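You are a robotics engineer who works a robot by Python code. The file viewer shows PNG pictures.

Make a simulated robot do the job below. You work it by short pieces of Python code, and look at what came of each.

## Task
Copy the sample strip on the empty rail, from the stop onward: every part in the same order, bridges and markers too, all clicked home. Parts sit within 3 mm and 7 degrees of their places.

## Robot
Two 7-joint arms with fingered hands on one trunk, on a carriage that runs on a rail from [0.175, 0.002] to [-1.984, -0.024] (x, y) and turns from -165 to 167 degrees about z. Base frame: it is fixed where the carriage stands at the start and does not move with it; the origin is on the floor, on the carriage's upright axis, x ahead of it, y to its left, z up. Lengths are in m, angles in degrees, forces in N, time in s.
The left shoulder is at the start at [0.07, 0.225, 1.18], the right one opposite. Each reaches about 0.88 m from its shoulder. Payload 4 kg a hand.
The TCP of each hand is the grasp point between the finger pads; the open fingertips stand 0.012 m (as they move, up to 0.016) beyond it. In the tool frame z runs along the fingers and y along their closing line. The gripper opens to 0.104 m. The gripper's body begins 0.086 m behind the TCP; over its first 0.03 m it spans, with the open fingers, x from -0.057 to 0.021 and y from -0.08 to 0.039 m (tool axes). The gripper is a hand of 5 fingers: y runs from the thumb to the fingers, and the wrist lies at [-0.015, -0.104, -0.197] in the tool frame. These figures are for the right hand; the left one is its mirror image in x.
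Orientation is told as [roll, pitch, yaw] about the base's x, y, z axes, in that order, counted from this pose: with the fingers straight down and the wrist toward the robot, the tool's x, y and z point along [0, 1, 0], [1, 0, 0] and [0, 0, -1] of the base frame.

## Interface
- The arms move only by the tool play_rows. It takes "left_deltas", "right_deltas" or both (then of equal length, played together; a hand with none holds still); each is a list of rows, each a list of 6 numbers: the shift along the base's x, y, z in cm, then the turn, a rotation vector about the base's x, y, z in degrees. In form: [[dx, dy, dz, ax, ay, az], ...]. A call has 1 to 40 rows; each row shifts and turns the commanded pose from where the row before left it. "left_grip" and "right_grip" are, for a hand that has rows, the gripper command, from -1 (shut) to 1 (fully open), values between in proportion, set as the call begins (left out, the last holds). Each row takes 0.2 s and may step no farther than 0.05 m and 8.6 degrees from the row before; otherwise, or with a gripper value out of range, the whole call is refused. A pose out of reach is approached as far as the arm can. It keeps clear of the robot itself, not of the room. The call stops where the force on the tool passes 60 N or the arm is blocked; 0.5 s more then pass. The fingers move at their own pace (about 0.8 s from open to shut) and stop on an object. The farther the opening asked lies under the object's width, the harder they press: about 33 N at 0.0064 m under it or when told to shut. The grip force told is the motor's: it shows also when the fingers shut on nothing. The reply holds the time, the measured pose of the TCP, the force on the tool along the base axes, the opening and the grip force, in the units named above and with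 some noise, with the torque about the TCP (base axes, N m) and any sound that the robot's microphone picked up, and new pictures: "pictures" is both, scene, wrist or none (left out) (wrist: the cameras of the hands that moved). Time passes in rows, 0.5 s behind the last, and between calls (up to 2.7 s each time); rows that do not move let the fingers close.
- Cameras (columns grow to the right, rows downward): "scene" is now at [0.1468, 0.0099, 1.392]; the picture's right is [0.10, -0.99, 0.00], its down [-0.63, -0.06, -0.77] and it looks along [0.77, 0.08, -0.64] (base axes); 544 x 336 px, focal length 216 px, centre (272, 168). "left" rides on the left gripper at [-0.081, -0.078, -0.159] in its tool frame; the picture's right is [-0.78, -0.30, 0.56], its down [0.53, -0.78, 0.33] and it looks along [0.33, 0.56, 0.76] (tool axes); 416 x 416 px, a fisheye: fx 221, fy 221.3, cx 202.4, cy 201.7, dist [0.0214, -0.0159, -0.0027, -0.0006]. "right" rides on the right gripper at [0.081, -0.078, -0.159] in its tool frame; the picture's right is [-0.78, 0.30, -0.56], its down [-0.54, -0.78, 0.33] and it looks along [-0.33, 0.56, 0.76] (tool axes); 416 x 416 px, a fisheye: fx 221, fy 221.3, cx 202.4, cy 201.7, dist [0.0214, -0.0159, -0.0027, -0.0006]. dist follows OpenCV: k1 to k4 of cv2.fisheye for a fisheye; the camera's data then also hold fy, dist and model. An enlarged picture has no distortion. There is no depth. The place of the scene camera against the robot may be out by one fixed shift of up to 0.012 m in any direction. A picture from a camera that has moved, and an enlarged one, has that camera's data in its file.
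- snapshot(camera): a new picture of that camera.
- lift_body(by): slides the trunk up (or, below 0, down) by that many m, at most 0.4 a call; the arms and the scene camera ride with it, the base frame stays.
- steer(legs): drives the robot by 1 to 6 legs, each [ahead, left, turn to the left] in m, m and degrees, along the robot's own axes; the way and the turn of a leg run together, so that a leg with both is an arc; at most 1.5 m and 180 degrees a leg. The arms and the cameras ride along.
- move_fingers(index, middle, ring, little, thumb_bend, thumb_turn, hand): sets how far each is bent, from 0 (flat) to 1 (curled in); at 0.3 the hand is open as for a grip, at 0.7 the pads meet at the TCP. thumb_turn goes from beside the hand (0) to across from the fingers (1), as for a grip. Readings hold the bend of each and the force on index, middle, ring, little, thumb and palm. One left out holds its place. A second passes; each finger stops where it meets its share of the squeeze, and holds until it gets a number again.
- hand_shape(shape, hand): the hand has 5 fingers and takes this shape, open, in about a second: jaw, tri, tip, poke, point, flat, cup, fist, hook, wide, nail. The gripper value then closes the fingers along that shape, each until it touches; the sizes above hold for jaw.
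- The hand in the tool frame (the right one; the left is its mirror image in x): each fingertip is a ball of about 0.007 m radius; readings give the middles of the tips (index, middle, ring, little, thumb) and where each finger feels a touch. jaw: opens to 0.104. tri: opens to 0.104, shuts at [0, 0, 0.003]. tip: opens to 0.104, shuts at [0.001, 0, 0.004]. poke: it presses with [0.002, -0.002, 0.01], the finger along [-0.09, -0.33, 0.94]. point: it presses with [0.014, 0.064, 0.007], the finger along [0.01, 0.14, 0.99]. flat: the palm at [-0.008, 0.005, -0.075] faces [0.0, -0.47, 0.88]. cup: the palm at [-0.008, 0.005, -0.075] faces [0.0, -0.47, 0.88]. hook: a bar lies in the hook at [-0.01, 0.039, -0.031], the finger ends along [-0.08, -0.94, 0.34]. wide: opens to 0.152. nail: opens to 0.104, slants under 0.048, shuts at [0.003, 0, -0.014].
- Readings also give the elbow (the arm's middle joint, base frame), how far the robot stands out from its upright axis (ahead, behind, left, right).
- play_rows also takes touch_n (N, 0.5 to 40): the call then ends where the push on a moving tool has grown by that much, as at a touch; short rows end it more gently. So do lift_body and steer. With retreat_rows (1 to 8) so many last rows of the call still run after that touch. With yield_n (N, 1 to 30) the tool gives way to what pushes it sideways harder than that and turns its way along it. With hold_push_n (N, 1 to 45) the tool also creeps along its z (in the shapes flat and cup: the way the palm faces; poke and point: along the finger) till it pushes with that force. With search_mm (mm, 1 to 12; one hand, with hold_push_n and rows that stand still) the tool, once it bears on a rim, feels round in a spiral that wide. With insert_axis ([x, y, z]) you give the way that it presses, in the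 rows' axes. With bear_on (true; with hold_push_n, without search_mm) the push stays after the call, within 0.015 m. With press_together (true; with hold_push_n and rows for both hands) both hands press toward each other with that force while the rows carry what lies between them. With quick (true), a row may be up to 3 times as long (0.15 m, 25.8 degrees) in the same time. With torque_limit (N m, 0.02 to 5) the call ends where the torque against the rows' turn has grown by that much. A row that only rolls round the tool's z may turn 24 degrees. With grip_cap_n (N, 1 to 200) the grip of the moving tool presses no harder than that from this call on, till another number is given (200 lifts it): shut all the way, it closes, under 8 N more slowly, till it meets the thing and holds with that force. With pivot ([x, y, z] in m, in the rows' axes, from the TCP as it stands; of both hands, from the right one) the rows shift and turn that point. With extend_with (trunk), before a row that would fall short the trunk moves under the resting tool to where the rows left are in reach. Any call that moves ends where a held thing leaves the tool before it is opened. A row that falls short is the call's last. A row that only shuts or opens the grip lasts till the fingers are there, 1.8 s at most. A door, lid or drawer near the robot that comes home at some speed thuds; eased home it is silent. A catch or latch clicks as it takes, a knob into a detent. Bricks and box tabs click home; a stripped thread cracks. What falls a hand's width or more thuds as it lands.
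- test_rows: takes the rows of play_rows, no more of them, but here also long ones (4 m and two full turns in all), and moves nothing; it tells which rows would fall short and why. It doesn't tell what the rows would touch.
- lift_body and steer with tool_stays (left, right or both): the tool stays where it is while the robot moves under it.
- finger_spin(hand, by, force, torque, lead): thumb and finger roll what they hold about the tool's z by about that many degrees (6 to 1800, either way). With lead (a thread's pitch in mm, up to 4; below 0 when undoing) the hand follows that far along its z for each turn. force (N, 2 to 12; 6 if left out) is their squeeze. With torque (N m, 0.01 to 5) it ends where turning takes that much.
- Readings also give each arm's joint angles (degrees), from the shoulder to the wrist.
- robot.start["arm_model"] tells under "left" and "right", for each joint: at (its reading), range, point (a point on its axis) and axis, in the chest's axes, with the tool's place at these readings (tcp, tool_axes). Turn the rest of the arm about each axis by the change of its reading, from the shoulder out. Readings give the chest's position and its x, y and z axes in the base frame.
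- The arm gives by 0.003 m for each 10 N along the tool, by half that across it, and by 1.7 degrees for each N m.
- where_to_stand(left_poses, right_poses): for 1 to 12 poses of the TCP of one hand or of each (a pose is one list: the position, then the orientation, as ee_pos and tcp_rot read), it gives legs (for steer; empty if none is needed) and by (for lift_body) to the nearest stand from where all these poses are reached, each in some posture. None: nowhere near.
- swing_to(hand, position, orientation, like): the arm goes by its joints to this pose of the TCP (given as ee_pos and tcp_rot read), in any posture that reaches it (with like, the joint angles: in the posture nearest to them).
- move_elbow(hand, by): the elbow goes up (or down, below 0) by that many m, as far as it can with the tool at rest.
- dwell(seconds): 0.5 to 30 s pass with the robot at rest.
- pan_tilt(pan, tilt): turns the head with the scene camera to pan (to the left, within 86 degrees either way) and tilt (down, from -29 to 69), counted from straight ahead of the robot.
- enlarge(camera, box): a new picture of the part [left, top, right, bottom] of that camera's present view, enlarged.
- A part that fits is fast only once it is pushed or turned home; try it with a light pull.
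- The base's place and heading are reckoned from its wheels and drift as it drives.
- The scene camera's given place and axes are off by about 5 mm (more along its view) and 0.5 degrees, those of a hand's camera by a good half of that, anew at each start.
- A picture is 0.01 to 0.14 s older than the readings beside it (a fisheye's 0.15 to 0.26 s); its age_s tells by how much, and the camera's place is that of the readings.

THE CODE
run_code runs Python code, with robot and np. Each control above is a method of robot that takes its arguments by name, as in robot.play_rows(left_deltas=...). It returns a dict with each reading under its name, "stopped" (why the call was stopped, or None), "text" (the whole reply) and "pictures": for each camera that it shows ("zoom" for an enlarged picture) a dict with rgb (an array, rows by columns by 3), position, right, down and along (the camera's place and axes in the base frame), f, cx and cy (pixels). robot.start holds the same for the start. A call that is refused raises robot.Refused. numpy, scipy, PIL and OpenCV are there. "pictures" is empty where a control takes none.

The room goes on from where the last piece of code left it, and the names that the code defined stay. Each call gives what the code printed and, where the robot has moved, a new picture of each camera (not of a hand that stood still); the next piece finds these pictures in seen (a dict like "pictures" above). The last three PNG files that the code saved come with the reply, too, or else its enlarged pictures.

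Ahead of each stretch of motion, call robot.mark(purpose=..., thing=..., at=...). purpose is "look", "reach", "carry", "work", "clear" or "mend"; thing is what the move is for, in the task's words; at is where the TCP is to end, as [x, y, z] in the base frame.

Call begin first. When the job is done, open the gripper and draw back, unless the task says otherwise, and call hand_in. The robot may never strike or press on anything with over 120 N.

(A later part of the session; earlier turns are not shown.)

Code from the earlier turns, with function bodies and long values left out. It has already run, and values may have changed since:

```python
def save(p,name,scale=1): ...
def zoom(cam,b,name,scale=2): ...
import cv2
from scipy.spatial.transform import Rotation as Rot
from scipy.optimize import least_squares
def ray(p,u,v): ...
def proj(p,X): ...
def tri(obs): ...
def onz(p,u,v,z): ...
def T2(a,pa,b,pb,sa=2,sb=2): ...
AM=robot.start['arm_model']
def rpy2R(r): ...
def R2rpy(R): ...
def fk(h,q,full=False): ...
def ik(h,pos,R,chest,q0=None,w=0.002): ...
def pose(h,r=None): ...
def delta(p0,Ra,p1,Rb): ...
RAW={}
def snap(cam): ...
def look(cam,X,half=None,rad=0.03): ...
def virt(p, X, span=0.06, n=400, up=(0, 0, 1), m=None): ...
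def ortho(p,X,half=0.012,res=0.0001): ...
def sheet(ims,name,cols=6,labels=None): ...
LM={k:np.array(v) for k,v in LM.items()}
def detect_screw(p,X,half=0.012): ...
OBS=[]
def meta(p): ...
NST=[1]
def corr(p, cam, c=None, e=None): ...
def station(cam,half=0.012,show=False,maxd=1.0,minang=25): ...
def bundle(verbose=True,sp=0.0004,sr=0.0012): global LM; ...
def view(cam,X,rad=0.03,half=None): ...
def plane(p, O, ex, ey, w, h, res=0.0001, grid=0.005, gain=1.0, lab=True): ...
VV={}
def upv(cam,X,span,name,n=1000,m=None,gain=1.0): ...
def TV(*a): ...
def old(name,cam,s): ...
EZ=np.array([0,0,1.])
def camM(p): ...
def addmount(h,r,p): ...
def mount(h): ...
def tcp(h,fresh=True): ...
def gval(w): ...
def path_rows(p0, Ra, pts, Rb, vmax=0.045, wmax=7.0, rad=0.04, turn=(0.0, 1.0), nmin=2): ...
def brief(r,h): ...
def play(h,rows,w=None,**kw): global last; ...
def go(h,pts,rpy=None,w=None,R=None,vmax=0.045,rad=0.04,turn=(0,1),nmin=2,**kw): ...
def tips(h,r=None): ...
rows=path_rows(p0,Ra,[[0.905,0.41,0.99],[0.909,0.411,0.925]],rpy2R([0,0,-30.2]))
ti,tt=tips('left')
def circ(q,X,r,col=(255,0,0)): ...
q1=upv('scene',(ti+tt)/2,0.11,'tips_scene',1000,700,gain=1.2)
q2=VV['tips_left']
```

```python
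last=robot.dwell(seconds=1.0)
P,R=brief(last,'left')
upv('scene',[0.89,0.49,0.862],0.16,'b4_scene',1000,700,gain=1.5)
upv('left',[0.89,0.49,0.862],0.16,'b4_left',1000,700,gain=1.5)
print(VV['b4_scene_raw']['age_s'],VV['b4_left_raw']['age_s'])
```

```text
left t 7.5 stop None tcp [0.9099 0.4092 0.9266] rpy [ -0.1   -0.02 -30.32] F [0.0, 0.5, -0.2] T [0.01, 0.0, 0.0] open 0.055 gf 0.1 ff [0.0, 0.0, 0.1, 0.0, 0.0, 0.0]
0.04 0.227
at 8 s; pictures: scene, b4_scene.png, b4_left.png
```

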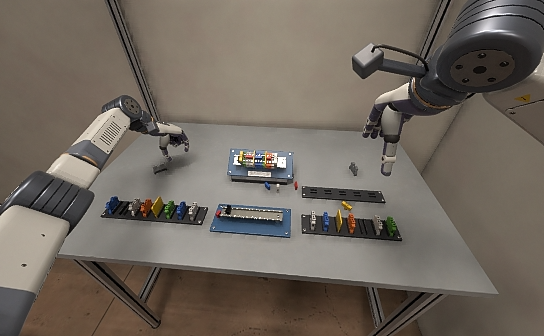

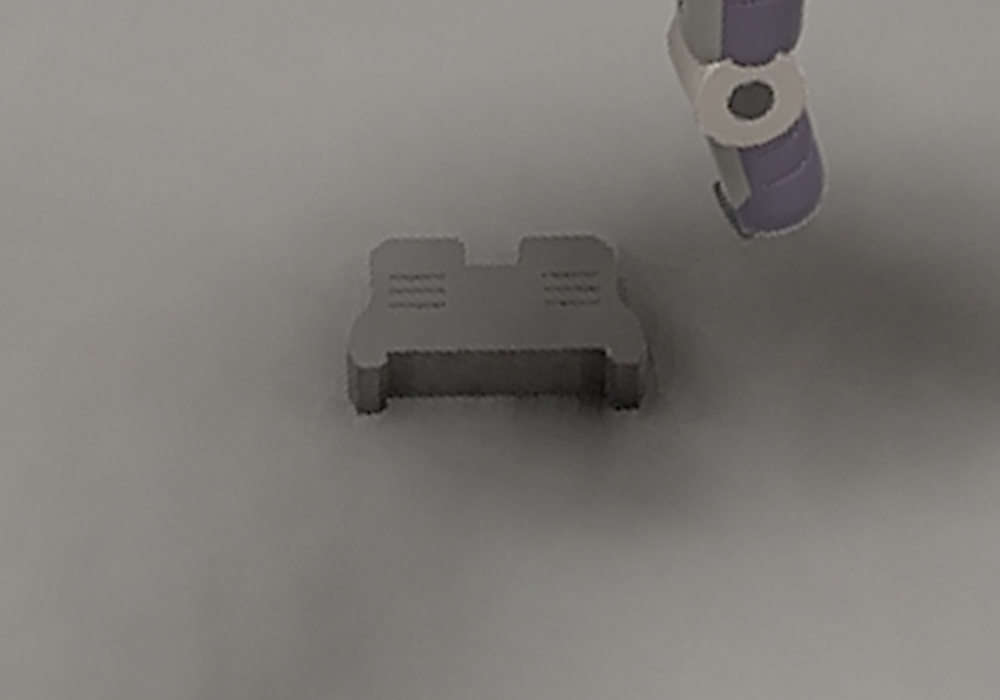

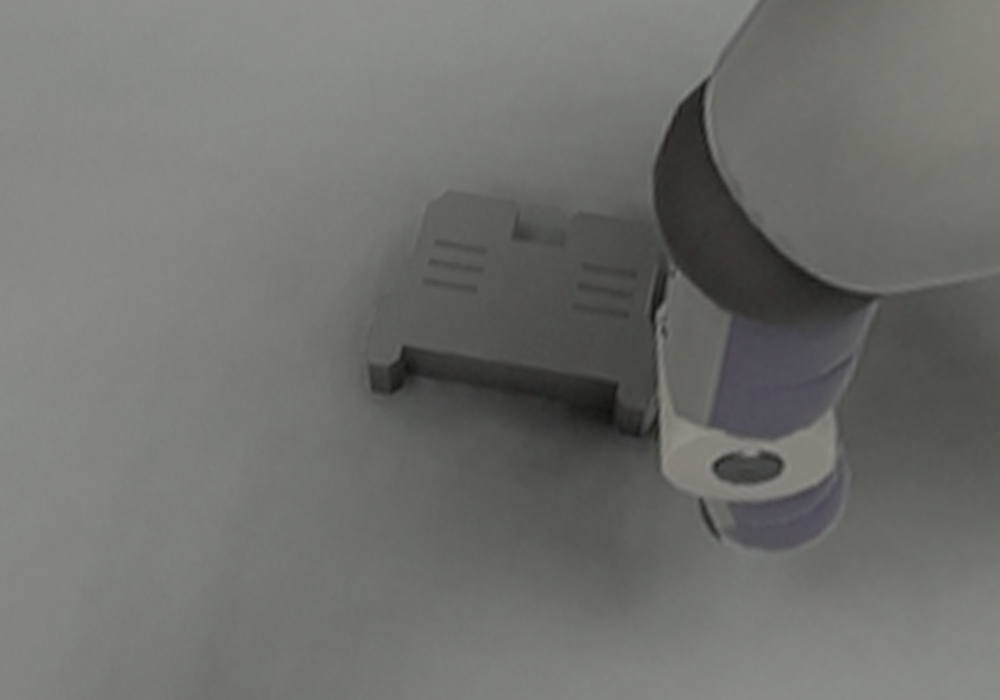

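```python
B={}
for n,a in dict(chl=('b4_scene',(386,352),'b4_left',(403,345)),chr=('b4_scene',(607,348),'b4_left',(618,382)),nl=('b4_scene',(465,265),'b4_left',(513,237)),nr=('b4_scene',(520,264),'b4_left',(565,245)),tl=('b4_scene',(388,238),'b4_left',(445,191)),fb=('b4_scene',(358,413),'b4_left',(372,391))).items():
    B[n]=TV(*a);print(n,B[n])
a,b=B['chl'][0],B['chr'][0];ey=b-a;ey[2]=0;print(np.linalg.norm(ey));ey/=np.linalg.norm(ey);yawB=np.degrees(np.arctan2(ey[1],ey[0]));print(yawB)
up_=np.array([-ey[1],ey[0],0]);Cb=(a+b)/2+up_*0.021;Cb[2]=0.863;print(Cb)
chest=np.array(last['chest position'])
def ikm(h,p,R,ch=chest,hd=0,n=10):
    Rz=Rot.from_euler('z',-hd,degrees=True).as_matrix();lo,hi=np.array(AM[h]['range']).T;out=[];rs=np.random.RandomState(0)
    for i in range(n):
        q0=np.array(last[h+'_joint angles']) if i==0 else np.clip(np.array(last[h+'_joint angles'])+rs.randn(7)*40,lo+5,hi-5)
        q,e=ik(h,Rz@(np.array(p)-ch),Rz@R,np.zeros(3),q0);out.append((round(e,1),-min((q-lo).min(),(hi-q).min()),np.round(q)))
    out.sort(key=lambda t:t[:2]);return out[0]
def RZ(a): return Rot.from_euler('z',a,degrees=True).as_matrix()
def RX(a): return Rot.from_euler('x',a,degrees=True).as_matrix()
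def RY(a): return Rot.from_euler('y',a,degrees=True).as_matrix()
for lean in [0,-25,-35]:
    R=rpy2R([lean,0,yawB]);print('lean',lean,R[:,2],[(hd,ikm('left',Cb,R,hd=hd,n=4)) for hd in [0,15,30]])
for lean in [55,65]:
    R=rpy2R([lean,0,0.7]);print('place',lean,R[:,2],[(hd,ikm('left',[0.7025,0.165,0.912],R,hd=hd,n=4)) for hd in [0,15,30]])
```

```text
chl (array([0.8775, 0.5014, 0.8626]), [1.5, 1.5])
chr (array([0.8998, 0.4743, 0.8639]), [1.3, 1.3])
nl (array([0.9045, 0.5076, 0.8626]), [1.5, 1.5])
nr (array([0.9102, 0.5008, 0.8629]), [1.4, 1.4])
tl (array([0.9008, 0.5213, 0.8639]), [1.2, 1.2])
fb (array([0.8712, 0.5021, 0.8538]), [1.5, 1.5])
0.03511318270364103
-50.65791218015568
[0.9049 0.5012 0.863 ]
lean 0 [ 0.  0. -1.] [(0, (np.float64(41.8), np.float64(-4.9644427239552185), array([ 75.,  32., -45.,   7.,  89., -68., -87.]))), (15, (np.float64(74.7), np.float64(-4.96254174000381), array([ 77.,  14., -50.,   7.,  89., -59., -85.]))), (30, (np.float64(115.5), np.float64(-4.962882927314797), array([ 78.,  -2., -62.,   7.,  98., -50., -85.])))]
lean -25 [-0.3268 -0.2679 -0.9063] [(0, (np.float64(97.7), np.float64(-4.960797825497404), array([ 75.,  34., -46.,   7.,  94., -76., -74.]))), (15, (np.float64(128.9), np.float64(-4.966774274757859), array([ 78.,  16., -53.,   7.,  96., -68., -73.]))), (30, (np.float64(167.5), np.float64(-4.961572741816042), array([ 78.,  -1., -50.,   7.,  90., -60., -72.])))]
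lean -35 [-0.4436 -0.3636 -0.8192] [(0, (np.float64(119.5), np.float64(-4.968515090046377), array([ 75.,  34., -45.,   7.,  95., -79., -69.]))), (15, (np.float64(150.2), np.float64(-4.962143716816343), array([ 77.,  16., -37.,   7.,  83., -72., -67.]))), (30, (np.float64(188.0), np.float64(-4.963279008933461), array([ 78.,   0., -48.,   7.,  91., -63., -67.])))]
place 55 [-0.01    0.8191 -0.5736] [(0, (np.float64(0.0), np.float64(-1.4647477891494987), array([  31.,    5.,  -46.,  102.,  -41., -114.,    1.]))), (15, (np.float64(0.0), np.float64(-9.6089438861101), array([  30.,  -13.,  -47.,   88.,  -49., -100.,   -3.]))), (30, (np.float64(0.0), np.float64(-6.906044932057831), array([  64.,  -16.,  -89.,   74.,    2., -106.,   30.])))]
place 65 [-0.0111  0.9062 -0.4226] [(0, (np.float64(0.0), np.float64(-15.101270421729367), array([  21.,   -7.,  -36.,   97.,  -65., -100.,  -11.]))), (15, (np.float64(0.0), np.float64(-7.331017694464041), array([ 28., -16., -48.,  84., -60., -97.,  -6.]))), (30, (np.float64(0.0), np.float64(-3.492019487795176), array([  65.,  -20.,  -95.,   69.,   -1., -108.,   28.])))]
at 8 s; pictures: none, as the robot has not moved
```

```python
old('sample','scene',1);old('l_over','left',2);old('r_over','right',2)
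for n,a in dict(SFL=((89,182),(107,491),(511,372)),SFR=((392,198),(376,286),(745,554)),SBL=((102,74),(45,400),(569,289)),SBR=((399,90),(304,184),(795,482))).items():
    X,e_=TV('sample',a[0],'l_over',a[1],'r_over',a[2]);LM[n]=X;print(n,X,e_)
sx=LM['SBL']-LM['SFL'];sx/=np.linalg.norm(sx);sy=LM['SFL']-LM['SFR'];sy-=sx*(sy@sx);sy/=np.linalg.norm(sy)
AX={n:(sx,sy) for n in ['SFL','SFR','SBL','SBR']}
def detect_screw(p,X,half=0.012,ax=None):
    res=0.0001;ex,ey=ax if ax else (np.array([1.,0,0]),np.array([0,1.,0]))
    H=half+0.004;n=int(round(2*H/res));gg=(np.arange(n)+0.5)*res-H
    P=np.array(X)-gg[:,None,None]*ex-gg[None,:,None]*ey
    uv=proj(p,P).astype(np.float32)-0.5
    im=cv2.remap(p['rgb'],uv[...,0],uv[...,1],cv2.INTER_CUBIC);g=im.astype(np.float32).max(2)
    yy,xx=np.mgrid[-36:37,-36:37];rr=np.hypot(xx,yy)*res
    T=np.where(rr<0.0017,-1.0,0)/np.sum(rr<0.0017)+np.where((rr>0.0022)&(rr<0.0034),1.0,0)/np.sum((rr>0.0022)&(rr<0.0034))
    s=cv2.filter2D(np.log(g+25),-1,T.astype(np.float32));s[:40]=0;s[-40:]=0;s[:,:40]=0;s[:,-40:]=0
    i,j=np.unravel_index(np.argmax(s),s.shape);sc=s[i,j];c=np.array([j,i],float)
    for it in range(2):
        ang=np.linspace(0,2*np.pi,48,endpoint=False);t=np.arange(0,32,0.5)
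        pr=cv2.remap(g,(c[0]+np.cos(ang)[:,None]*t).astype(np.float32),(c[1]+np.sin(ang)[:,None]*t).astype(np.float32),cv2.INTER_LINEAR);lo=np.median(pr[:,:16]);pts=[]
        for a,q in zip(ang,pr):
            hi=q[30:].max();th=(lo+hi)/2;k=np.argmax(q>th)
            if k>10 and hi-lo>15:
                tt=t[k-1]+0.5*(th-q[k-1])/(q[k]-q[k-1]);pts.append([c[0]+np.cos(a)*tt,c[1]+np.sin(a)*tt])
        pts=np.array(pts)
        if len(pts)<24: return None,0,im
        s_=least_squares(lambda x:np.hypot(*(pts-x[:2]).T)-x[2],[*c,19],loss='soft_l1');c=s_.x[:2]
    Xp=P[0,0]-c[1]*res*ex-c[0]*res*ey
    im=im.copy();cv2.circle(im,(int(round(c[0])),int(round(c[1]))),2,(255,0,0),-1)
    ok=sc>0.55 and 15<s_.x[2]<25 and np.std(s_.fun)<2.5
    return (proj(p,Xp) if ok else None),sc,im
def station(cam,half=0.008,show=False,maxd=1.0,minang=22,names=None):
    snap(cam);st=cam+str(NST[0]);NST[0]+=1;ims=[];lab=[];n_=0
    for n,X in LM.items():
        if n[0]=='_' or (names and n not in names): continue
        dd=RAW[cam]['position']-X
        if np.linalg.norm(dd)>maxd: continue
        nn=np.cross(*AX[n]) if n in AX else EZ
        if np.degrees(np.arcsin(dd@nn/np.linalg.norm(dd)))<minang: continue
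        u,v=proj(RAW[cam],X)
        if cam!='scene' and (np.hypot(u-202,v-202)>215 or min(u,v)<8 or max(u,v)>408): continue
        p=look(cam,X)
        if p is None: continue
        uv,sc,im=detect_screw(corr(p,cam),X,half,AX.get(n))
        ok=uv is not None and sc>1.0
        if ok: OBS.append((st,cam,1,n,meta(p),uv));n_+=1
        ims.append(cv2.resize(im,(120,120)));lab.append(n+(' ok' if ok else ' --'))
    if show and ims: sheet(ims,'lm_'+cam+'.png',8,lab)
    return st,n_
sl=station('left',show=True);ss=station('scene');sr=station('right',show=True);print(sl,ss,sr)
def addobs(st,cam,name,view,uv):
    q=VV[view];raw=VV[view+'_raw'];o,d=ray(q,*uv);u=proj(raw,o+d)
    p=dict(meta(raw));p.update({k:RAW[cam][k] for k in ['position','right','down','along']})
    OBS.append((st,cam,1,name,p,u))
for n,a in dict(chl=((386,352),(403,345)),chr=((607,348),(618,382)),nl=((465,265),(513,237)),fb=((358,413),(372,391))).items():
    LM['_b'+n]=B[n][0];addobs(ss[0],'scene','_b'+n,'b4_scene',a[0]);addobs(sl[0],'left','_b'+n,'b4_left',a[1])
e=bundle(2)
```

```text
SFL [0.8739 0.216  0.8886] [0.6, 0.7, 0.2]
SFR [0.8751 0.008  0.8893] [0.4, 0.2, 0.4]
SBL [0.9377 0.2159 0.9357] [0.8, 0.3, 0.6]
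SBR [0.9419 0.0082 0.9337] [0.6, 0.2, 0.6]
('left6', 1) ('scene7', 17) ('right8', 13)
scene [-1.91  3.59  1.09] [-0.29  0.34 -0.21] +- [2.4 2.7 2.5]
left [ 0.88 -2.71 -0.57] [ 0.21  0.04 -0.29] +- [2.  2.2 2.1]
right [-0.16  3.36 -0.83] [-0.3  -0.01  0.12] +- [2.  2.3 2. ]
base [-0.0003  0.0008 -0.0002]
res mm: median 0.07 max 0.29 []
BL [0.7416 0.2107 0.8632] [2.1 2.  3. ]
BLf [ 0.8512 -0.05    0.8627] [2.2 1.7 3.2]
BLn [ 0.8174 -0.0503  0.8625] [2.2 1.7 3.2]
BR [0.7439 0.003  0.8627] [2.  1.8 3.2]
BRf [ 0.8534 -0.3036  0.8624] [2.6 2.5 3.7]
BRn [ 0.8193 -0.3039  0.8623] [2.5 2.5 3.7]
FL [0.6618 0.21   0.8632] [2.1 2.  3.1]
FR [0.6639 0.0023 0.8627] [2.  1.8 3.2]
LLn [0.6739 0.5525 0.8646] [2.6 3.2 3.3]
LRf [0.7252 0.2584 0.8632] [2.2 2.1 3.1]
LRn [0.6773 0.258  0.8633] [2.1 2.1 3.1]
RLf [ 0.7283 -0.048   0.8626] [2.  1.8 3.2]
RLn [ 0.6803 -0.0484  0.8627] [2.  1.9 3.2]
RRn [ 0.6835 -0.3093  0.8609] [2.4 2.7 3.9]
RS [0.7035 0.0286 0.8844] [2.  1.8 3.1]
SBL [0.9391 0.2127 0.933 ] [1.8 1.8 2.4]
SBR [0.9403 0.0046 0.9335] [2.7 1.7 3.1]
SFL [0.8734 0.212  0.8873] [2.4 1.9 3. ]
SFR [0.8747 0.0041 0.8877] [2.4 1.7 3.2]
_bchl [0.8765 0.4985 0.8614] [2.2 2.5 2.9]
_bchr [0.8993 0.4721 0.8618] [2.2 2.4 2.9]
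_bfb [0.8702 0.4991 0.8526] [2.2 2.5 2.9]
_bnl [0.9036 0.5048 0.8612] [2.3 2.6 3. ]
left0 [-0.22  0.04  0.21] [-0.    0.03 -0.02]
left2 [ 0.39 -0.1  -0.21] [-0.03 -0.07  0.03]
left6 [-0.09  0.08  0.01] [ 0.02  0.01 -0.  ]
right0 [ 0.07  0.01 -0.19] [ 0.02  0.02 -0.  ]
right3 [ 0.42 -0.08 -0.67] [-0.01 -0.01 -0.02]
right8 [-0.63  0.05  1.38] [-0.01  0.    0.01]
scene0 [ 0.14 -0.04 -0.06] [ 0.01 -0.01 -0.01]
scene1 [-0.04 -0.03  0.02] [-0.    0.    0.01]
scene5 [-0.1   0.01  0.04] [-0.    0.01  0.  ]
scene7 [ 0.    0.07 -0.01] [-0.01  0.01 -0.  ]
at 8 s; pictures: lm_left.png, lm_right.png
```

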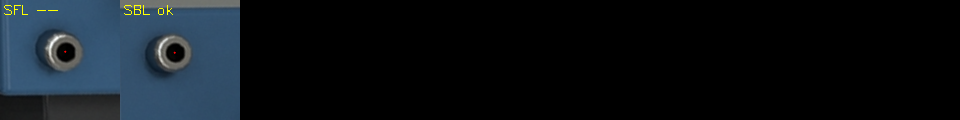

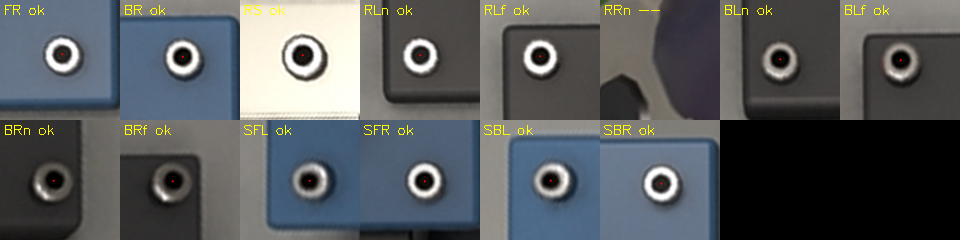

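```python
print(RAW['right']['position'],[o[4]['position'] for o in OBS if o[0]=='right3'][0])
def show(h,p,rpy,n=5):
    e_,m,q=ikm(h,p,rpy2R(rpy),n=n);print(h,p,rpy,'err',e_,'margin',round(-m),q)
show('left',[0.90,0.495,0.864],[0,0,41])
for p in [[0.81,0.38,0.863],[0.60,0.30,0.863]]:
    for rpy in [[0,0,70],[0,0,90],[-38,0,-20],[-38,0,0],[0,0,-60],[0,0,-80],[48,0,30],[48,0,10]]: show('left',p,rpy,3)
for rpy in [[52,0,0.7],[-42,0,0.7]]: show('left',[0.702,0.162,0.912],rpy)
show('right',[0.702,0.162,0.912],[42,0,0.7])
```

```text
[ 0.5881 -0.069   1.3132] [ 0.5874 -0.0696  1.3152]
left [0.9, 0.495, 0.864] [0, 0, 41] err 0.0 margin 44 [ 69.  41. -68.  46.  44. -60.  53.]
left [0.81, 0.38, 0.863] [0, 0, 70] err 0.0 margin 16 [ 59.  40. -60.  78.  29. -99.  97.]
left [0.81, 0.38, 0.863] [0, 0, 90] err 0.0 margin 10 [  67.   36.  -71.   67.   38. -105.  115.]
left [0.81, 0.38, 0.863] [-38, 0, -20] err 0.0 margin 40 [ 56.  46. -47.  42. 113. -71. -30.]
left [0.81, 0.38, 0.863] [-38, 0, 0] err 0.0 margin 60 [ 37.  51. -28.  66.  94. -55.  -1.]
left [0.81, 0.38, 0.863] [0, 0, -60] err 0.0 margin 45 [ 61.  48. -55.  56. 101. -70. -64.]
left [0.81, 0.38, 0.863] [0, 0, -80] err 0.0 margin 30 [ 67.  40. -58.  38. 104. -85. -89.]
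left [0.81, 0.38, 0.863] [48, 0, 30] err 0.0 margin 21 [  82.   28. -110.   65.   42.  -94.   60.]
left [0.81, 0.38, 0.863] [48, 0, 10] err 0.0 margin 26 [ 72.  40. -92.  82.  21. -89.  46.]
left [0.6, 0.3, 0.863] [0, 0, 70] err 0.0 margin 0 [  59.   56.  -79.  126.   42. -115.  133.]
left [0.6, 0.3, 0.863] [0, 0, 90] err 0.0 margin 0 [  74.   52.  -94.  119.   59. -115.  157.]
left [0.6, 0.3, 0.863] [-38, 0, -20] err 0.0 margin 35 [ 26.  84. -52. 107. 129. -34. -20.]
left [0.6, 0.3, 0.863] [-38, 0, 0] err 0.0 margin 26 [ 28.  90. -62. 118.  99. -11.  22.]
left [0.6, 0.3, 0.863] [0, 0, -60] err 0.0 margin 28 [ 35.  80. -52. 116.  96. -47. -36.]
left [0.6, 0.3, 0.863] [0, 0, -80] err 0.0 margin 36 [ 35.  74. -48. 108. 105. -62. -59.]
left [0.6, 0.3, 0.863] [48, 0, 30] err 0.0 margin 0 [  89.   34. -122.  114.   55. -115.   98.]
left [0.6, 0.3, 0.863] [48, 0, 10] err 0.0 margin 0 [  83.   41. -118.  125.   32. -115.   82.]
left [0.702, 0.162, 0.912] [52, 0, 0.7] err 0.0 margin 2 [  31.    5.  -45.  103.  -40. -113.    2.]
left [0.702, 0.162, 0.912] [-42, 0, 0.7] err 0.0 margin 29 [ 13.  23.  -2. 115.  51. -75.  34.]
right [0.702, 0.162, 0.912] [42, 0, 0.7] err 0.0 margin 11 [  73.   16.  -93.  100. -153.   51.  -62.]
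at 8 s; pictures: none, as the robot has not moved
```

```python
robot.mark(purpose='mend',thing='tipped first end bracket',at=[0.900,0.4956,0.864])
P,R=go('left',[[0.900,0.4956,0.925],[0.900,0.4956,0.888]],[0,0,40.8],w=0.050,vmax=0.025,turn=(0,0.85))
sl=station('left',show=True);ss=station('scene');print(sl,ss,last['left_fingertips'])
upv('scene',[0.90,0.495,0.87],0.10,'b5_scene',1000,700,gain=1.5)
upv('left',[0.90,0.495,0.87],0.10,'b5_left',1000,700,gain=1.5)
```

```text
left t 10.8 stop None tcp [0.8979 0.4955 0.8866] rpy [-0.15 -0.05 40.92] F [0.1, -0.2, 0.7] T [0.01, -0.03, -0.02] open 0.049 gf 0.1 ff [0.1, 0.1, 0.0, 0.0, 0.1, 0.0]
   >> left joints allow a turn about the tool's z of: [60.0, -40.0]
('left9', 0) ('scene10', 15) [[0.0006, 0.0321, 0.0038], [0.0078, -0.0037, -0.0469], [0.0245, -0.0069, -0.0547], [0.0354, -0.0079, -0.0618], [0.0001, -0.0329, 0.0035]]
at 11 s; pictures: scene, left, lm_left.png, b5_scene.png, b5_left.png
```

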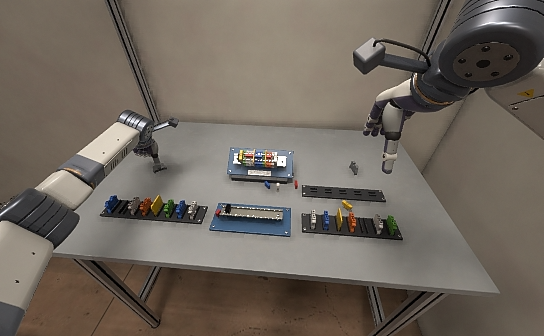

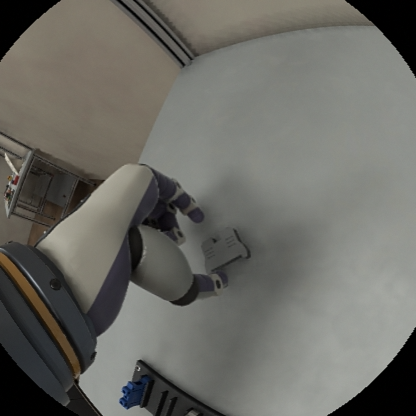

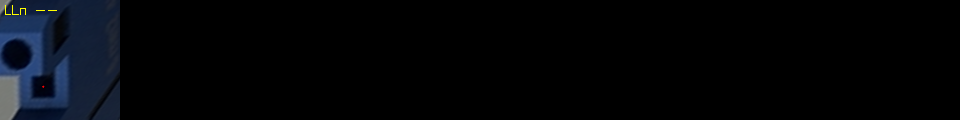

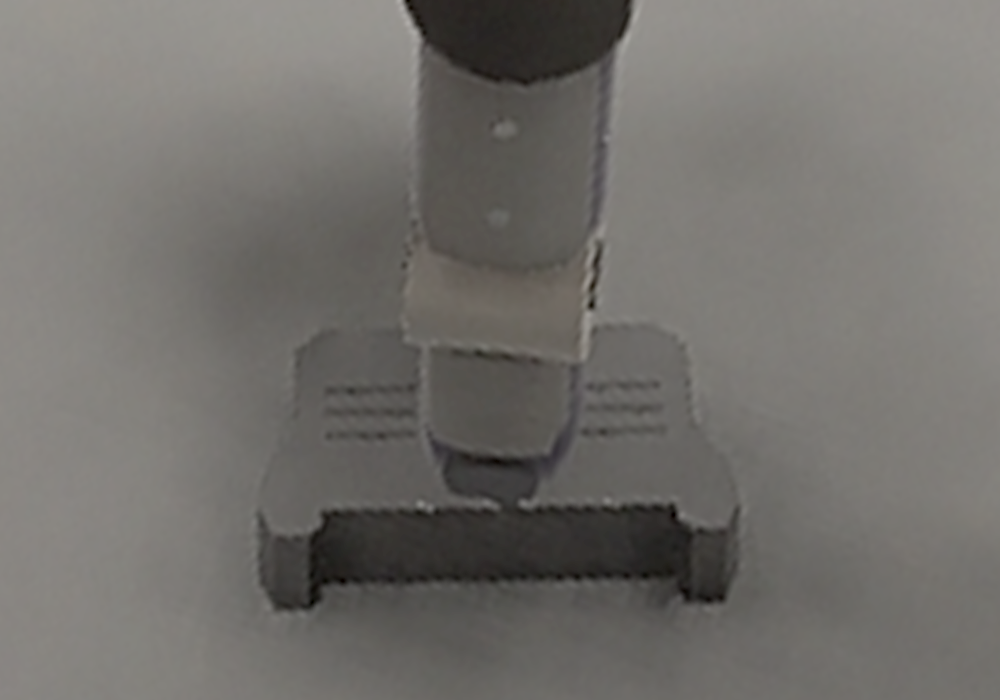

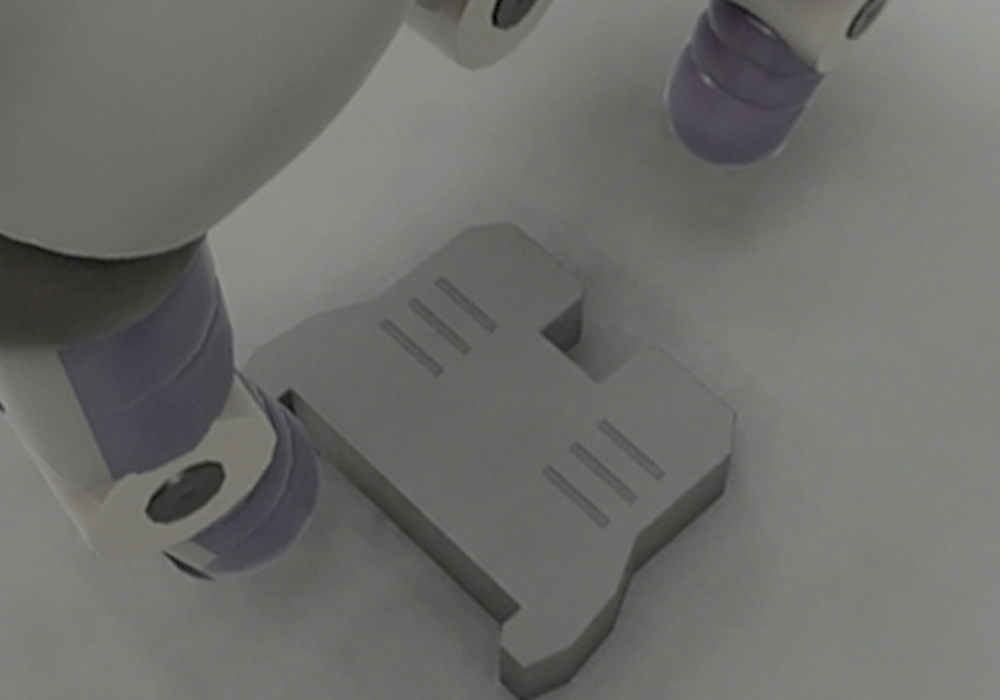

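```python
for n,uv in dict(chl=(290,388),chr=(520,604),nl=(541,331)).items(): addobs(sl[0],'left','_b'+n,'b5_left',uv)
for n,uv in dict(chl=(323,511),chr=(677,504)).items(): addobs(ss[0],'scene','_b'+n,'b5_scene',uv)
e=bundle(2,sp=0.0007,sr=0.0015)
print(onz(VV['b5_left'],290,388,LM['_bchl'][2]),onz(VV['b5_left'],520,604,LM['_bchr'][2]))
print(tips('left'))
```

```text
scene [-2.53  4.04  0.83] [-0.25  0.37 -0.31] +- [1.7 2.4 2.1]
left [-0.26 -2.31  0.05] [ 0.24  0.1  -0.34] +- [1.5 1.4 1.8]
right [-0.39  2.87 -0.78] [-0.28  0.08  0.06] +- [1.8 1.9 1.9]
base [-0.0007  0.0004  0.0001]
res mm: median 0.05 max 0.28 []
BL [0.7426 0.2112 0.8616] [1.4 1.2 2.9]
BLf [ 0.8524 -0.0501  0.8619] [1.9 1.5 3. ]
BLn [ 0.8185 -0.0504  0.8617] [1.9 1.5 3. ]
BR [0.7448 0.0029 0.8617] [1.6 1.4 2.9]
BRf [ 0.8545 -0.3042  0.8623] [2.6 2.5 3.5]
BRn [ 0.8205 -0.3046  0.8622] [2.5 2.5 3.5]
FL [0.6626 0.2104 0.8615] [1.3 1.2 2.9]
FR [0.6646 0.0021 0.8617] [1.6 1.4 2.9]
LLn [0.6747 0.5541 0.862 ] [1.5 2.1 3.3]
LRf [0.7262 0.259  0.8615] [1.4 1.2 2.9]
LRn [0.6781 0.2586 0.8615] [1.3 1.2 2.9]
RLf [ 0.7292 -0.0483  0.8617] [1.7 1.5 3. ]
RLn [ 0.6812 -0.0487  0.8618] [1.7 1.5 3. ]
RRn [ 0.6842 -0.3098  0.861 ] [2.4 2.6 3.6]
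RS [0.7044 0.0286 0.8834] [1.5 1.3 2.9]
SBL [0.9402 0.2133 0.9323] [1.2 1.2 2.5]
SBR [0.9419 0.0048 0.9327] [2.2 1.4 2.9]
SFL [0.8745 0.2126 0.8863] [1.7 1.2 2.9]
SFR [0.876  0.0041 0.887 ] [2.  1.4 3. ]
_bchl [0.8776 0.4997 0.8594] [1.1 1.1 2.8]
_bchr [0.9006 0.4734 0.8597] [1.1 1.1 2.9]
_bfb [0.8712 0.5003 0.8508] [1.1 1.2 3. ]
_bnl [0.9044 0.5055 0.8599] [1.1 1.2 2.9]
left0 [-0.34 -0.01  0.27] [-0.01  0.03 -0.01]
left2 [ 0.65 -0.27 -0.33] [-0.04 -0.05  0.03]
left6 [-0.09  0.24 -0.7 ] [ 0.    0.02 -0.  ]
left9 [-0.02  0.07  0.85] [ 0.04  0.   -0.01]
right0 [ 0.09  0.06 -0.42] [ 0.02  0.02 -0.  ]
right3 [ 0.54 -0.06 -0.81] [-0.02  0.   -0.03]
right8 [-0.86 -0.04  1.68] [-0.01 -0.01  0.01]
scene0 [ 0.22 -0.03 -0.14] [ 0.01 -0.   -0.  ]
scene1 [-0.05 -0.07  0.03] [0.   0.   0.01]
scene10 [-0.   -0.06  0.08] [-0.  0.  0.]
scene5 [-0.14  0.02  0.04] [-0.  0.  0.]
scene7 [-0.04  0.15 -0.04] [-0.01 -0.   -0.01]
[0.8781 0.4979 0.8594] [0.901  0.4719 0.8597]
(array([0.9218, 0.5172, 0.883 ]), array([0.873 , 0.4743, 0.8832]))
at 11 s; pictures: none, as the robot has not moved
```

```python
P,R=go('left',[[0.9006,0.4957,0.872],[0.9006,0.4957,0.866]],vmax=0.008,touch_n=3)
P,R=play('left',[[0,0,-0.1,0,0,0]]*8,touch_n=2.5)
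print(last['text'])
upv('left',[0.90,0.495,0.86],0.09,'b6_left',1000,700,gain=1.5)
```

```text
left t 12.3 stop None tcp [0.9007 0.4958 0.8672] rpy [-0.09  0.01 40.77] F [0.0, 0.3, 1.0] T [0.0, 0.01, 0.01] open 0.049 gf 0.1 ff [0.0, 0.0, 0.1, 0.1, 0.1, 0.1]
   >> left joints allow a turn about the tool's z of: [50.0, -30.0]
left t 14.5 stop stopped in row 8 (left hand): the force on the tool changed by as much as was asked; the commanded pose now lies on the row's line, as far along as the tool got tcp [0.901  0.4956 0.8629] rpy [-0.16 -0.08 40.85] F [0.1, -0.8, 0.9] T [0.01, -0.02, -0.02] open 0.049 gf 0.1 ff [0.5, 0.1, 0.1, 0.1, 0.0, 0.1]
   >> left_touch: [[-0.0028, 0.0349, 0.0121], -, -, -, -]
   >> left joints allow a turn about the tool's z of: [50.0, -30.0]
   >> stopped in row 8 (left hand): the force on the tool changed by as much as was asked; the commanded pose now lies on the row's line, as far along as the tool got
time: 14.5
left_ee_pos: [0.9007, 0.4973, 0.8614]
left_tcp_rot: [-0.1, -0.1, 40.9]
left_ft_force: [0.1, -0.8, 0.9]
left_torque: [0.01, -0.02, -0.02]
left_opening: 0.049
left_gripper_force: 0.1
left_shape: tip
left_bend: [0.5, 0.93, 0.95, 0.96, 0.51, 1.0]
left_finger forces: [0.5, 0.1, 0.1, 0.1, 0.0, 0.1]
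left_fingertips: [[0.0006, 0.0321, 0.0038], [0.0078, -0.0037, -0.0469], [0.0245, -0.0069, -0.0547], [0.0354, -0.0079, -0.0618], [0.0001, -0.0329, 0.0035]]
left_touch: [[-0.0028, 0.0349, 0.0121], -, -, -, -]
left_joint angles: [64.0, 38.8, -52.1, 46.0, 34.9, -63.3, 47.9]
left_elbow: [0.4905, 0.4279, 1.0676]
right_ee_pos: [0.6649, -0.15, 1.1549]
right_tcp_rot: [0.0, 0.0, -0.2]
right_ft_force: [-0.9, 0.2, 0.5]
right_torque: [-0.01, -0.02, -0.02]
right_opening: 0.1038
right_gripper_force: 0.0
right_shape: jaw
right_bend: [0.3, 0.3, 0.3, 0.3, 0.3, 0.97]
right_finger forces: [0.1, 0.0, 0.0, 0.0, 0.0, 0.1]
right_fingertips: [[0.0054, 0.0574, 0.0026], [-0.011, 0.059, 0.0043], [-0.0276, 0.0588, 0.0004], [-0.0432, 0.0565, -0.0192], [0.0001, -0.0592, 0.0022]]
right_joint angles: [91.2, 41.4, -57.0, 118.2, -110.4, 108.1, -114.2]
right_elbow: [0.5032, -0.4369, 1.1983]
left joints allow a turn about the tool's z of: [50.0, -30.0]
trunk travel left (down, up): [-0.672, 0.268]
robot x, y, heading: [0.1664, 0.0023, -0.0]
stands out: [0.779, 2.374, 0.56, 0.514]
chest position: [0.1672, 0.0019, 1.1764]
chest axes: [[1.0, -0.0039, 0.0001], [0.0039, 1.0, 0.0001], [-0.0001, -0.0001, 1.0]]
head pan, tilt: [5.8, 39.6]
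stopped in row 8 (left hand): the force on the tool changed by as much as was asked; the commanded pose now lies on the row's line, as far along as the tool got
at 14 s; pictures: scene, left, b6_left.png
```

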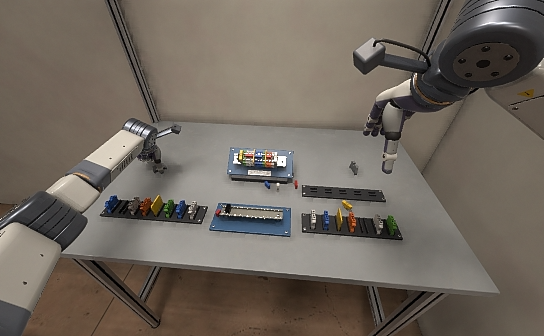

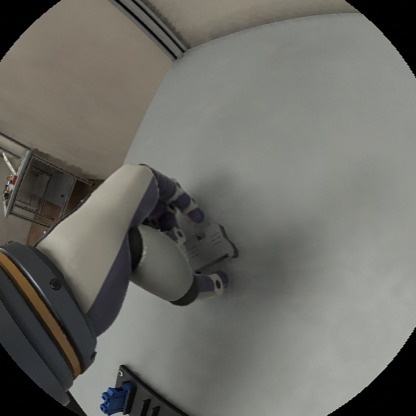

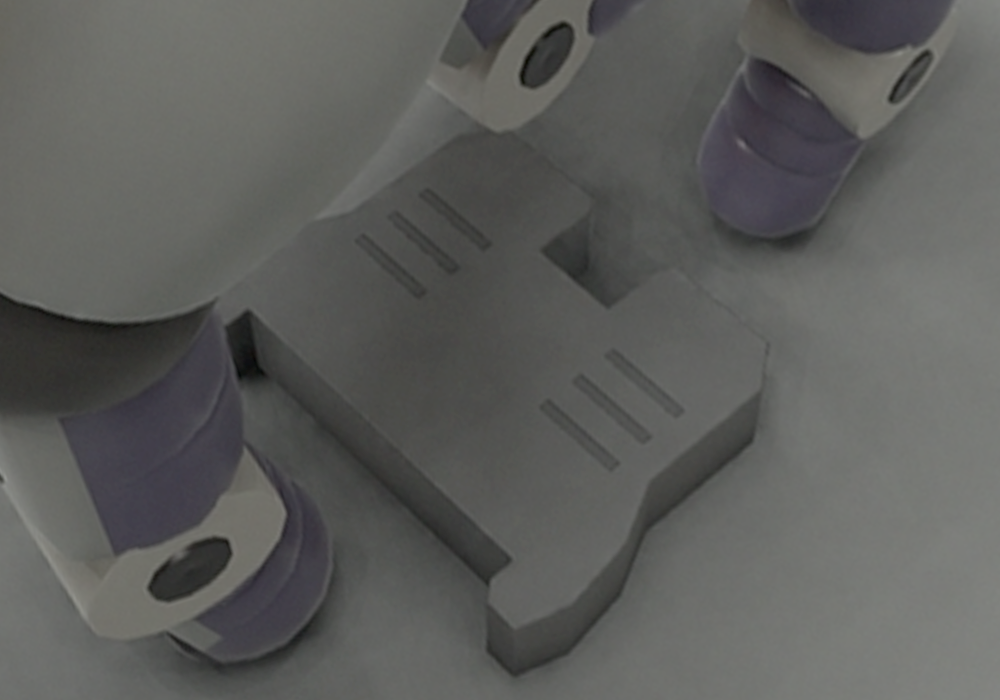

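```python
P,R=play('left',[[0,0,0,0,0,0]]*3,w=0.0,grip_cap_n=8)
print(last['left_fingertips'],last['left_bend'])
upv('left',[0.90,0.495,0.86],0.09,'b6_left',1000,700,gain=1.5)
```

```text
left t 16.4 stop None tcp [0.9008 0.4958 0.863 ] rpy [-0.16 -0.01 40.86] F [-0.4, -0.5, 0.5] T [0.0, 0.06, 0.02] open 0.0252 gf 8.2 ff [6.9, 0.0, 0.0, 0.1, 7.6, 0.1]
   >> left_touch: [[-0.0002, 0.0159, 0.0026], -, -, -, [-0.0012, -0.0157, 0.0033]]
   >> left joints allow a turn about the tool's z of: [50.0, -30.0]
[[-0.0002, 0.0176, 0.0027], [0.0072, -0.0024, -0.0518], [0.0256, -0.0071, -0.0598], [0.0358, -0.0063, -0.0659], [-0.0001, -0.0212, 0.0029]] [0.62, 0.96, 0.98, 0.99, 0.61, 1.0]
at 16 s; pictures: scene, left, b6_left.png
```

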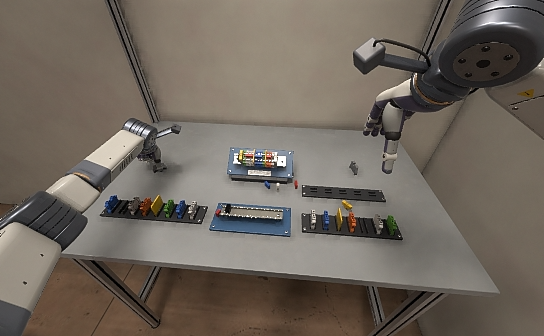

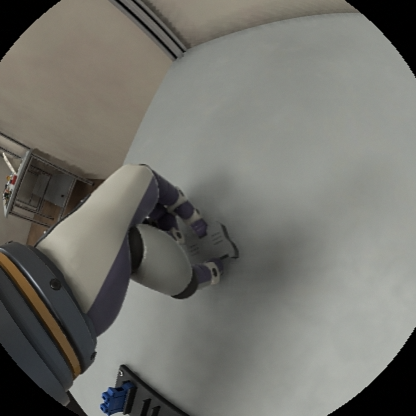

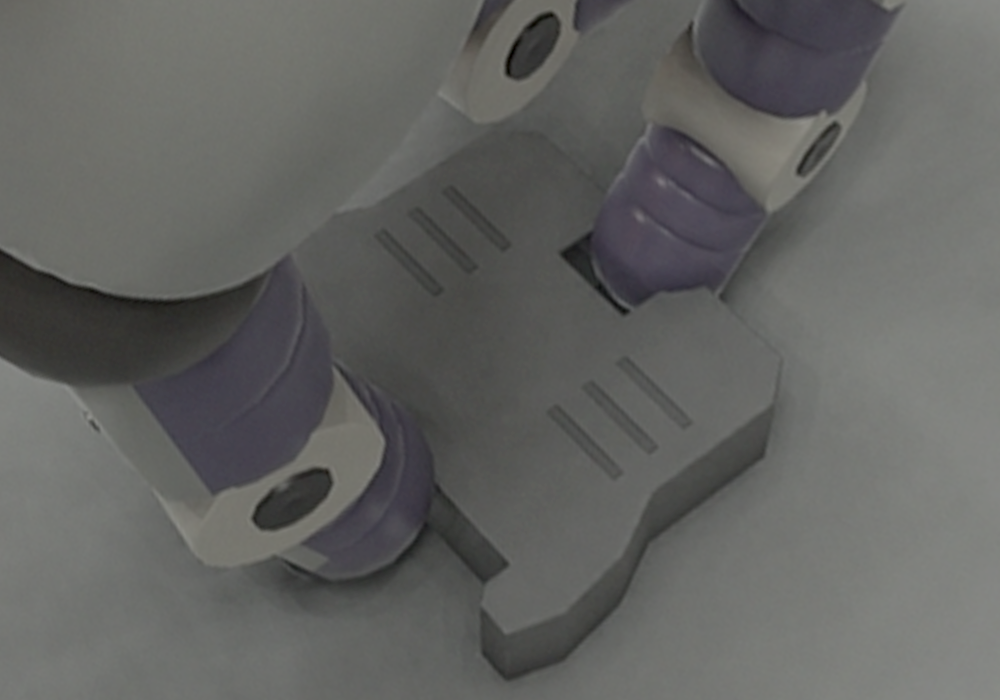

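```python
robot.mark(purpose='mend',thing='tipped first end bracket',at=[0.803,0.40,0.863])
p0,Ra=tcp('left');rows=path_rows(p0,Ra,[[0.899,0.494,0.888],[0.805,0.402,0.888],[0.803,0.40,0.870]],rpy2R([0,0,-70]),vmax=0.02,rad=0.02,turn=(0.08,0.95))
t=robot.test_rows(left_deltas=rows)['text'];print(len(rows),t)
if t.startswith('every'):
    P,R=play('left',rows)
    print(last['left_fingertips'],last['left_joint angles'])
    sl=station('left',show=True);print(sl)
    upv('left',P,0.09,'b6_left',1000,700,gain=1.5)
    upv('scene',P,0.09,'b6_scene',1000,700,gain=1.5)
```

```text
21 every row is in reach
left fingertips at the last pose, as now bent (base frame): [[0.81, 0.384, 0.866], [0.81, 0.406, 0.921], [0.825, 0.416, 0.929], [0.835, 0.419, 0.935], [0.797, 0.42, 0.866]]
left t 21.1 stop None tcp [0.8048 0.4001 0.8688] rpy [  0.28   0.11 -70.15] F [0.1, -0.4, 0.3] T [0.01, -0.02, 0.01] open 0.0226 gf 7.7 ff [7.9, 0.1, 0.0, 0.0, 5.9, 0.1]
   >> left_touch: [[0.0004, 0.0133, 0.0028], -, -, -, [-0.0002, -0.0126, 0.0021]]
   >> left joints allow a turn about the tool's z of: [20.0, -210.0]
[[0.0002, 0.0161, 0.0046], [0.0074, -0.0021, -0.0585], [0.0247, -0.0037, -0.0666], [0.0366, -0.0056, -0.07], [-0.0002, -0.0185, 0.0026]] [59.6, 44.3, -42.8, 47.9, 93.7, -83.7, -77.3]
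('left11', 5)
at 21 s; pictures: scene, left, lm_left.png, b6_left.png, b6_scene.png
```

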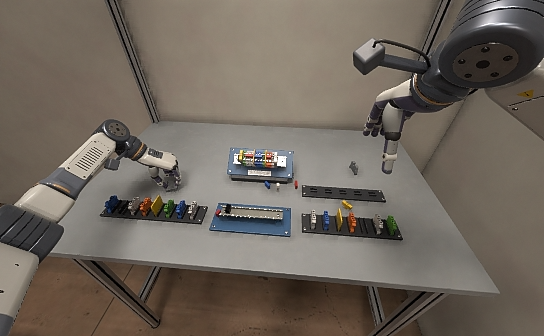

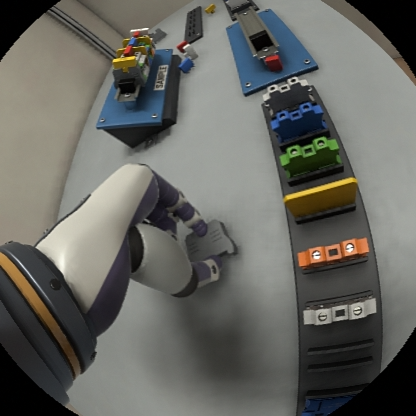

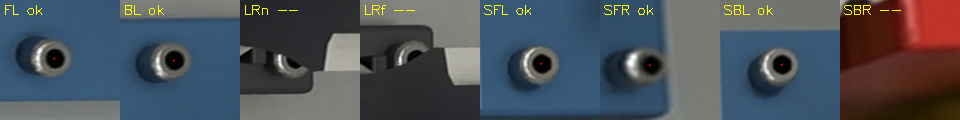

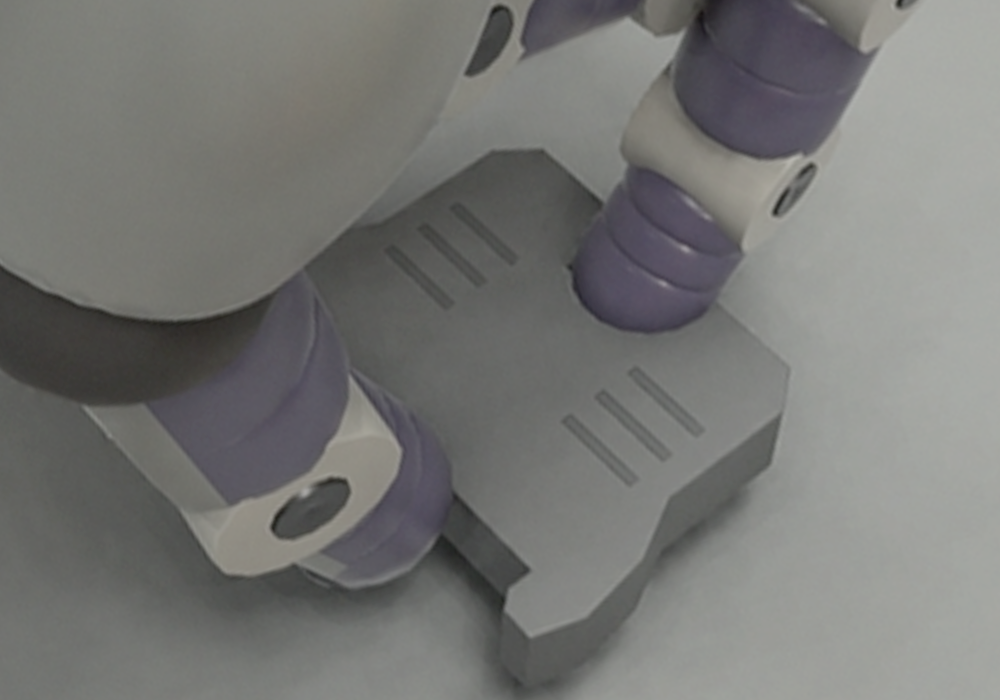

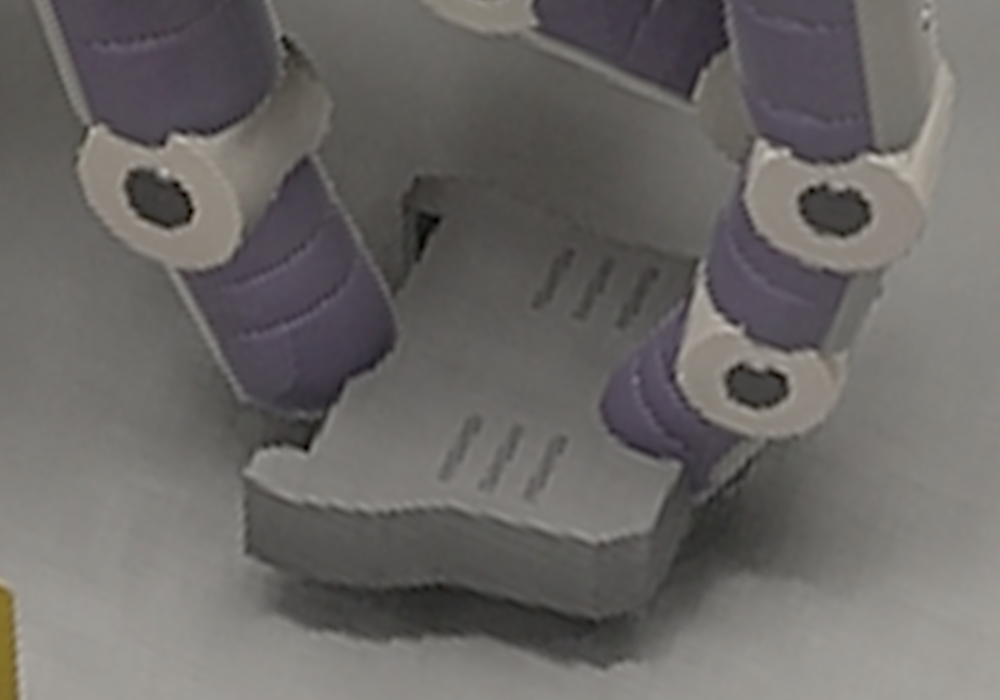

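```python
P,R=play('left',[[0,0,-0.2,0,0,0]]*2+[[0,0,-0.1,0,0,0]]*2,touch_n=3)
P,R=play('left',[[0,0,0,0,0,0]]*2,w=0.054)
e=bundle(2,sp=0.0007,sr=0.0015)
upv('left',P,0.09,'b6_left',1000,700,gain=1.5)
upv('scene',P,0.09,'b6_scene',1000,700,gain=1.5)
```

```text
left t 22.2 stop None tcp [0.8056 0.4015 0.8634] rpy [  0.25   0.1  -69.96] F [0.1, 0.3, -0.9] T [0.0, 0.02, 0.0] open 0.0231 gf 7.8 ff [8.0, 0.1, 0.1, 0.1, 6.1, 0.1]
   >> left_touch: [[0.0005, 0.0133, 0.0032], -, -, -, [0.0, -0.0135, 0.0021]]
   >> left joints allow a turn about the tool's z of: [20.0, -210.0]
left t 23.9 stop None tcp [0.8047 0.4006 0.8636] rpy [  0.32   0.08 -70.03] F [-0.3, -0.5, 0.4] T [0.0, 0.01, 0.06] open 0.0581 gf 0.1 ff [4.5, 0.0, 0.1, 0.1, 0.0, 0.0]
   >> left_touch: [[0.0013, 0.0346, 0.0036], -, -, -, -]
   >> left joints allow a turn about the tool's z of: [20.0, -210.0]
scene [-2.19  4.63  0.14] [-0.24  0.38 -0.3 ] +- [1.6 2.2 1.9]
left [ 0.08 -1.99 -0.31] [ 0.26  0.06 -0.35] +- [1.4 1.1 1.7]
right [-0.12  3.42 -0.74] [-0.28  0.08  0.06] +- [1.7 1.8 1.9]
base [-0.001   0.0004 -0.    ]
res mm: median 0.06 max 0.29 []
BL [0.7427 0.2111 0.8608] [0.9 0.9 2.4]
BLf [ 0.8525 -0.0507  0.8611] [1.4 1.2 2.7]
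BLn [ 0.8185 -0.051   0.8609] [1.4 1.2 2.6]
BR [0.7447 0.0024 0.8608] [1.3 1.1 2.5]
BRf [ 0.8547 -0.3053  0.8613] [2.2 1.9 3.1]
BRn [ 0.8206 -0.3056  0.8612] [2.1 1.9 3.1]
FL [0.6625 0.2103 0.8607] [0.9 1.  2.4]
FR [0.6644 0.0017 0.8609] [1.3 1.1 2.5]
LLn [0.6746 0.5547 0.8612] [1.1 1.5 2.7]
LRf [0.7261 0.259  0.8606] [0.9 0.9 2.4]
LRn [0.678  0.2585 0.8607] [0.9 1.  2.4]
RLf [ 0.7291 -0.0488  0.8609] [1.4 1.2 2.6]
RLn [ 0.681  -0.0492  0.8609] [1.4 1.2 2.6]
RRn [ 0.684  -0.3108  0.86  ] [2.2 2.1 3.2]
RS [0.7042 0.0282 0.8826] [1.2 1.1 2.5]
SBL [0.9399 0.2129 0.932 ] [0.9 0.9 2.4]
SBR [0.9419 0.0043 0.9321] [1.8 1.1 2.7]
SFL [0.8742 0.2122 0.886 ] [0.9 0.8 2.4]
SFR [0.8762 0.0037 0.8861] [1.3 1.1 2.5]
_bchl [0.8773 0.4996 0.8592] [0.8 0.8 2.6]
_bchr [0.9003 0.4733 0.8594] [0.8 0.8 2.7]
_bfb [0.8709 0.5002 0.8505] [0.8 1.  2.8]
_bnl [0.9041 0.5054 0.8596] [0.8 0.9 2.7]
left0 [-0.34 -0.05  0.18] [-0.01  0.05 -0.01]
left11 [0.03 0.2  0.24] [-0.01 -0.01  0.02]
left2 [ 0.63 -0.32 -0.37] [-0.05 -0.04  0.02]
left6 [-0.04  0.05 -0.87] [-0.    0.02 -0.01]
left9 [-0.07  0.17  0.84] [ 0.05  0.   -0.01]
right0 [ 0.08  0.07 -0.43] [ 0.03  0.02 -0.01]
right3 [ 0.53 -0.08 -0.81] [-0.02 -0.   -0.03]
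right8 [-0.85 -0.06  1.71] [-0.02 -0.    0.02]
scene0 [ 0.22 -0.01 -0.14] [ 0.01 -0.    0.  ]
scene1 [-0.06 -0.08  0.04] [-0.    0.    0.01]
scene10 [ 0.01 -0.06  0.07] [-0.    0.01  0.  ]
scene5 [-0.15  0.01  0.05] [-0.  0.  0.]
scene7 [-0.03  0.15 -0.04] [-0.01 -0.   -0.01]
at 24 s; pictures: scene, left, b6_left.png, b6_scene.png
```

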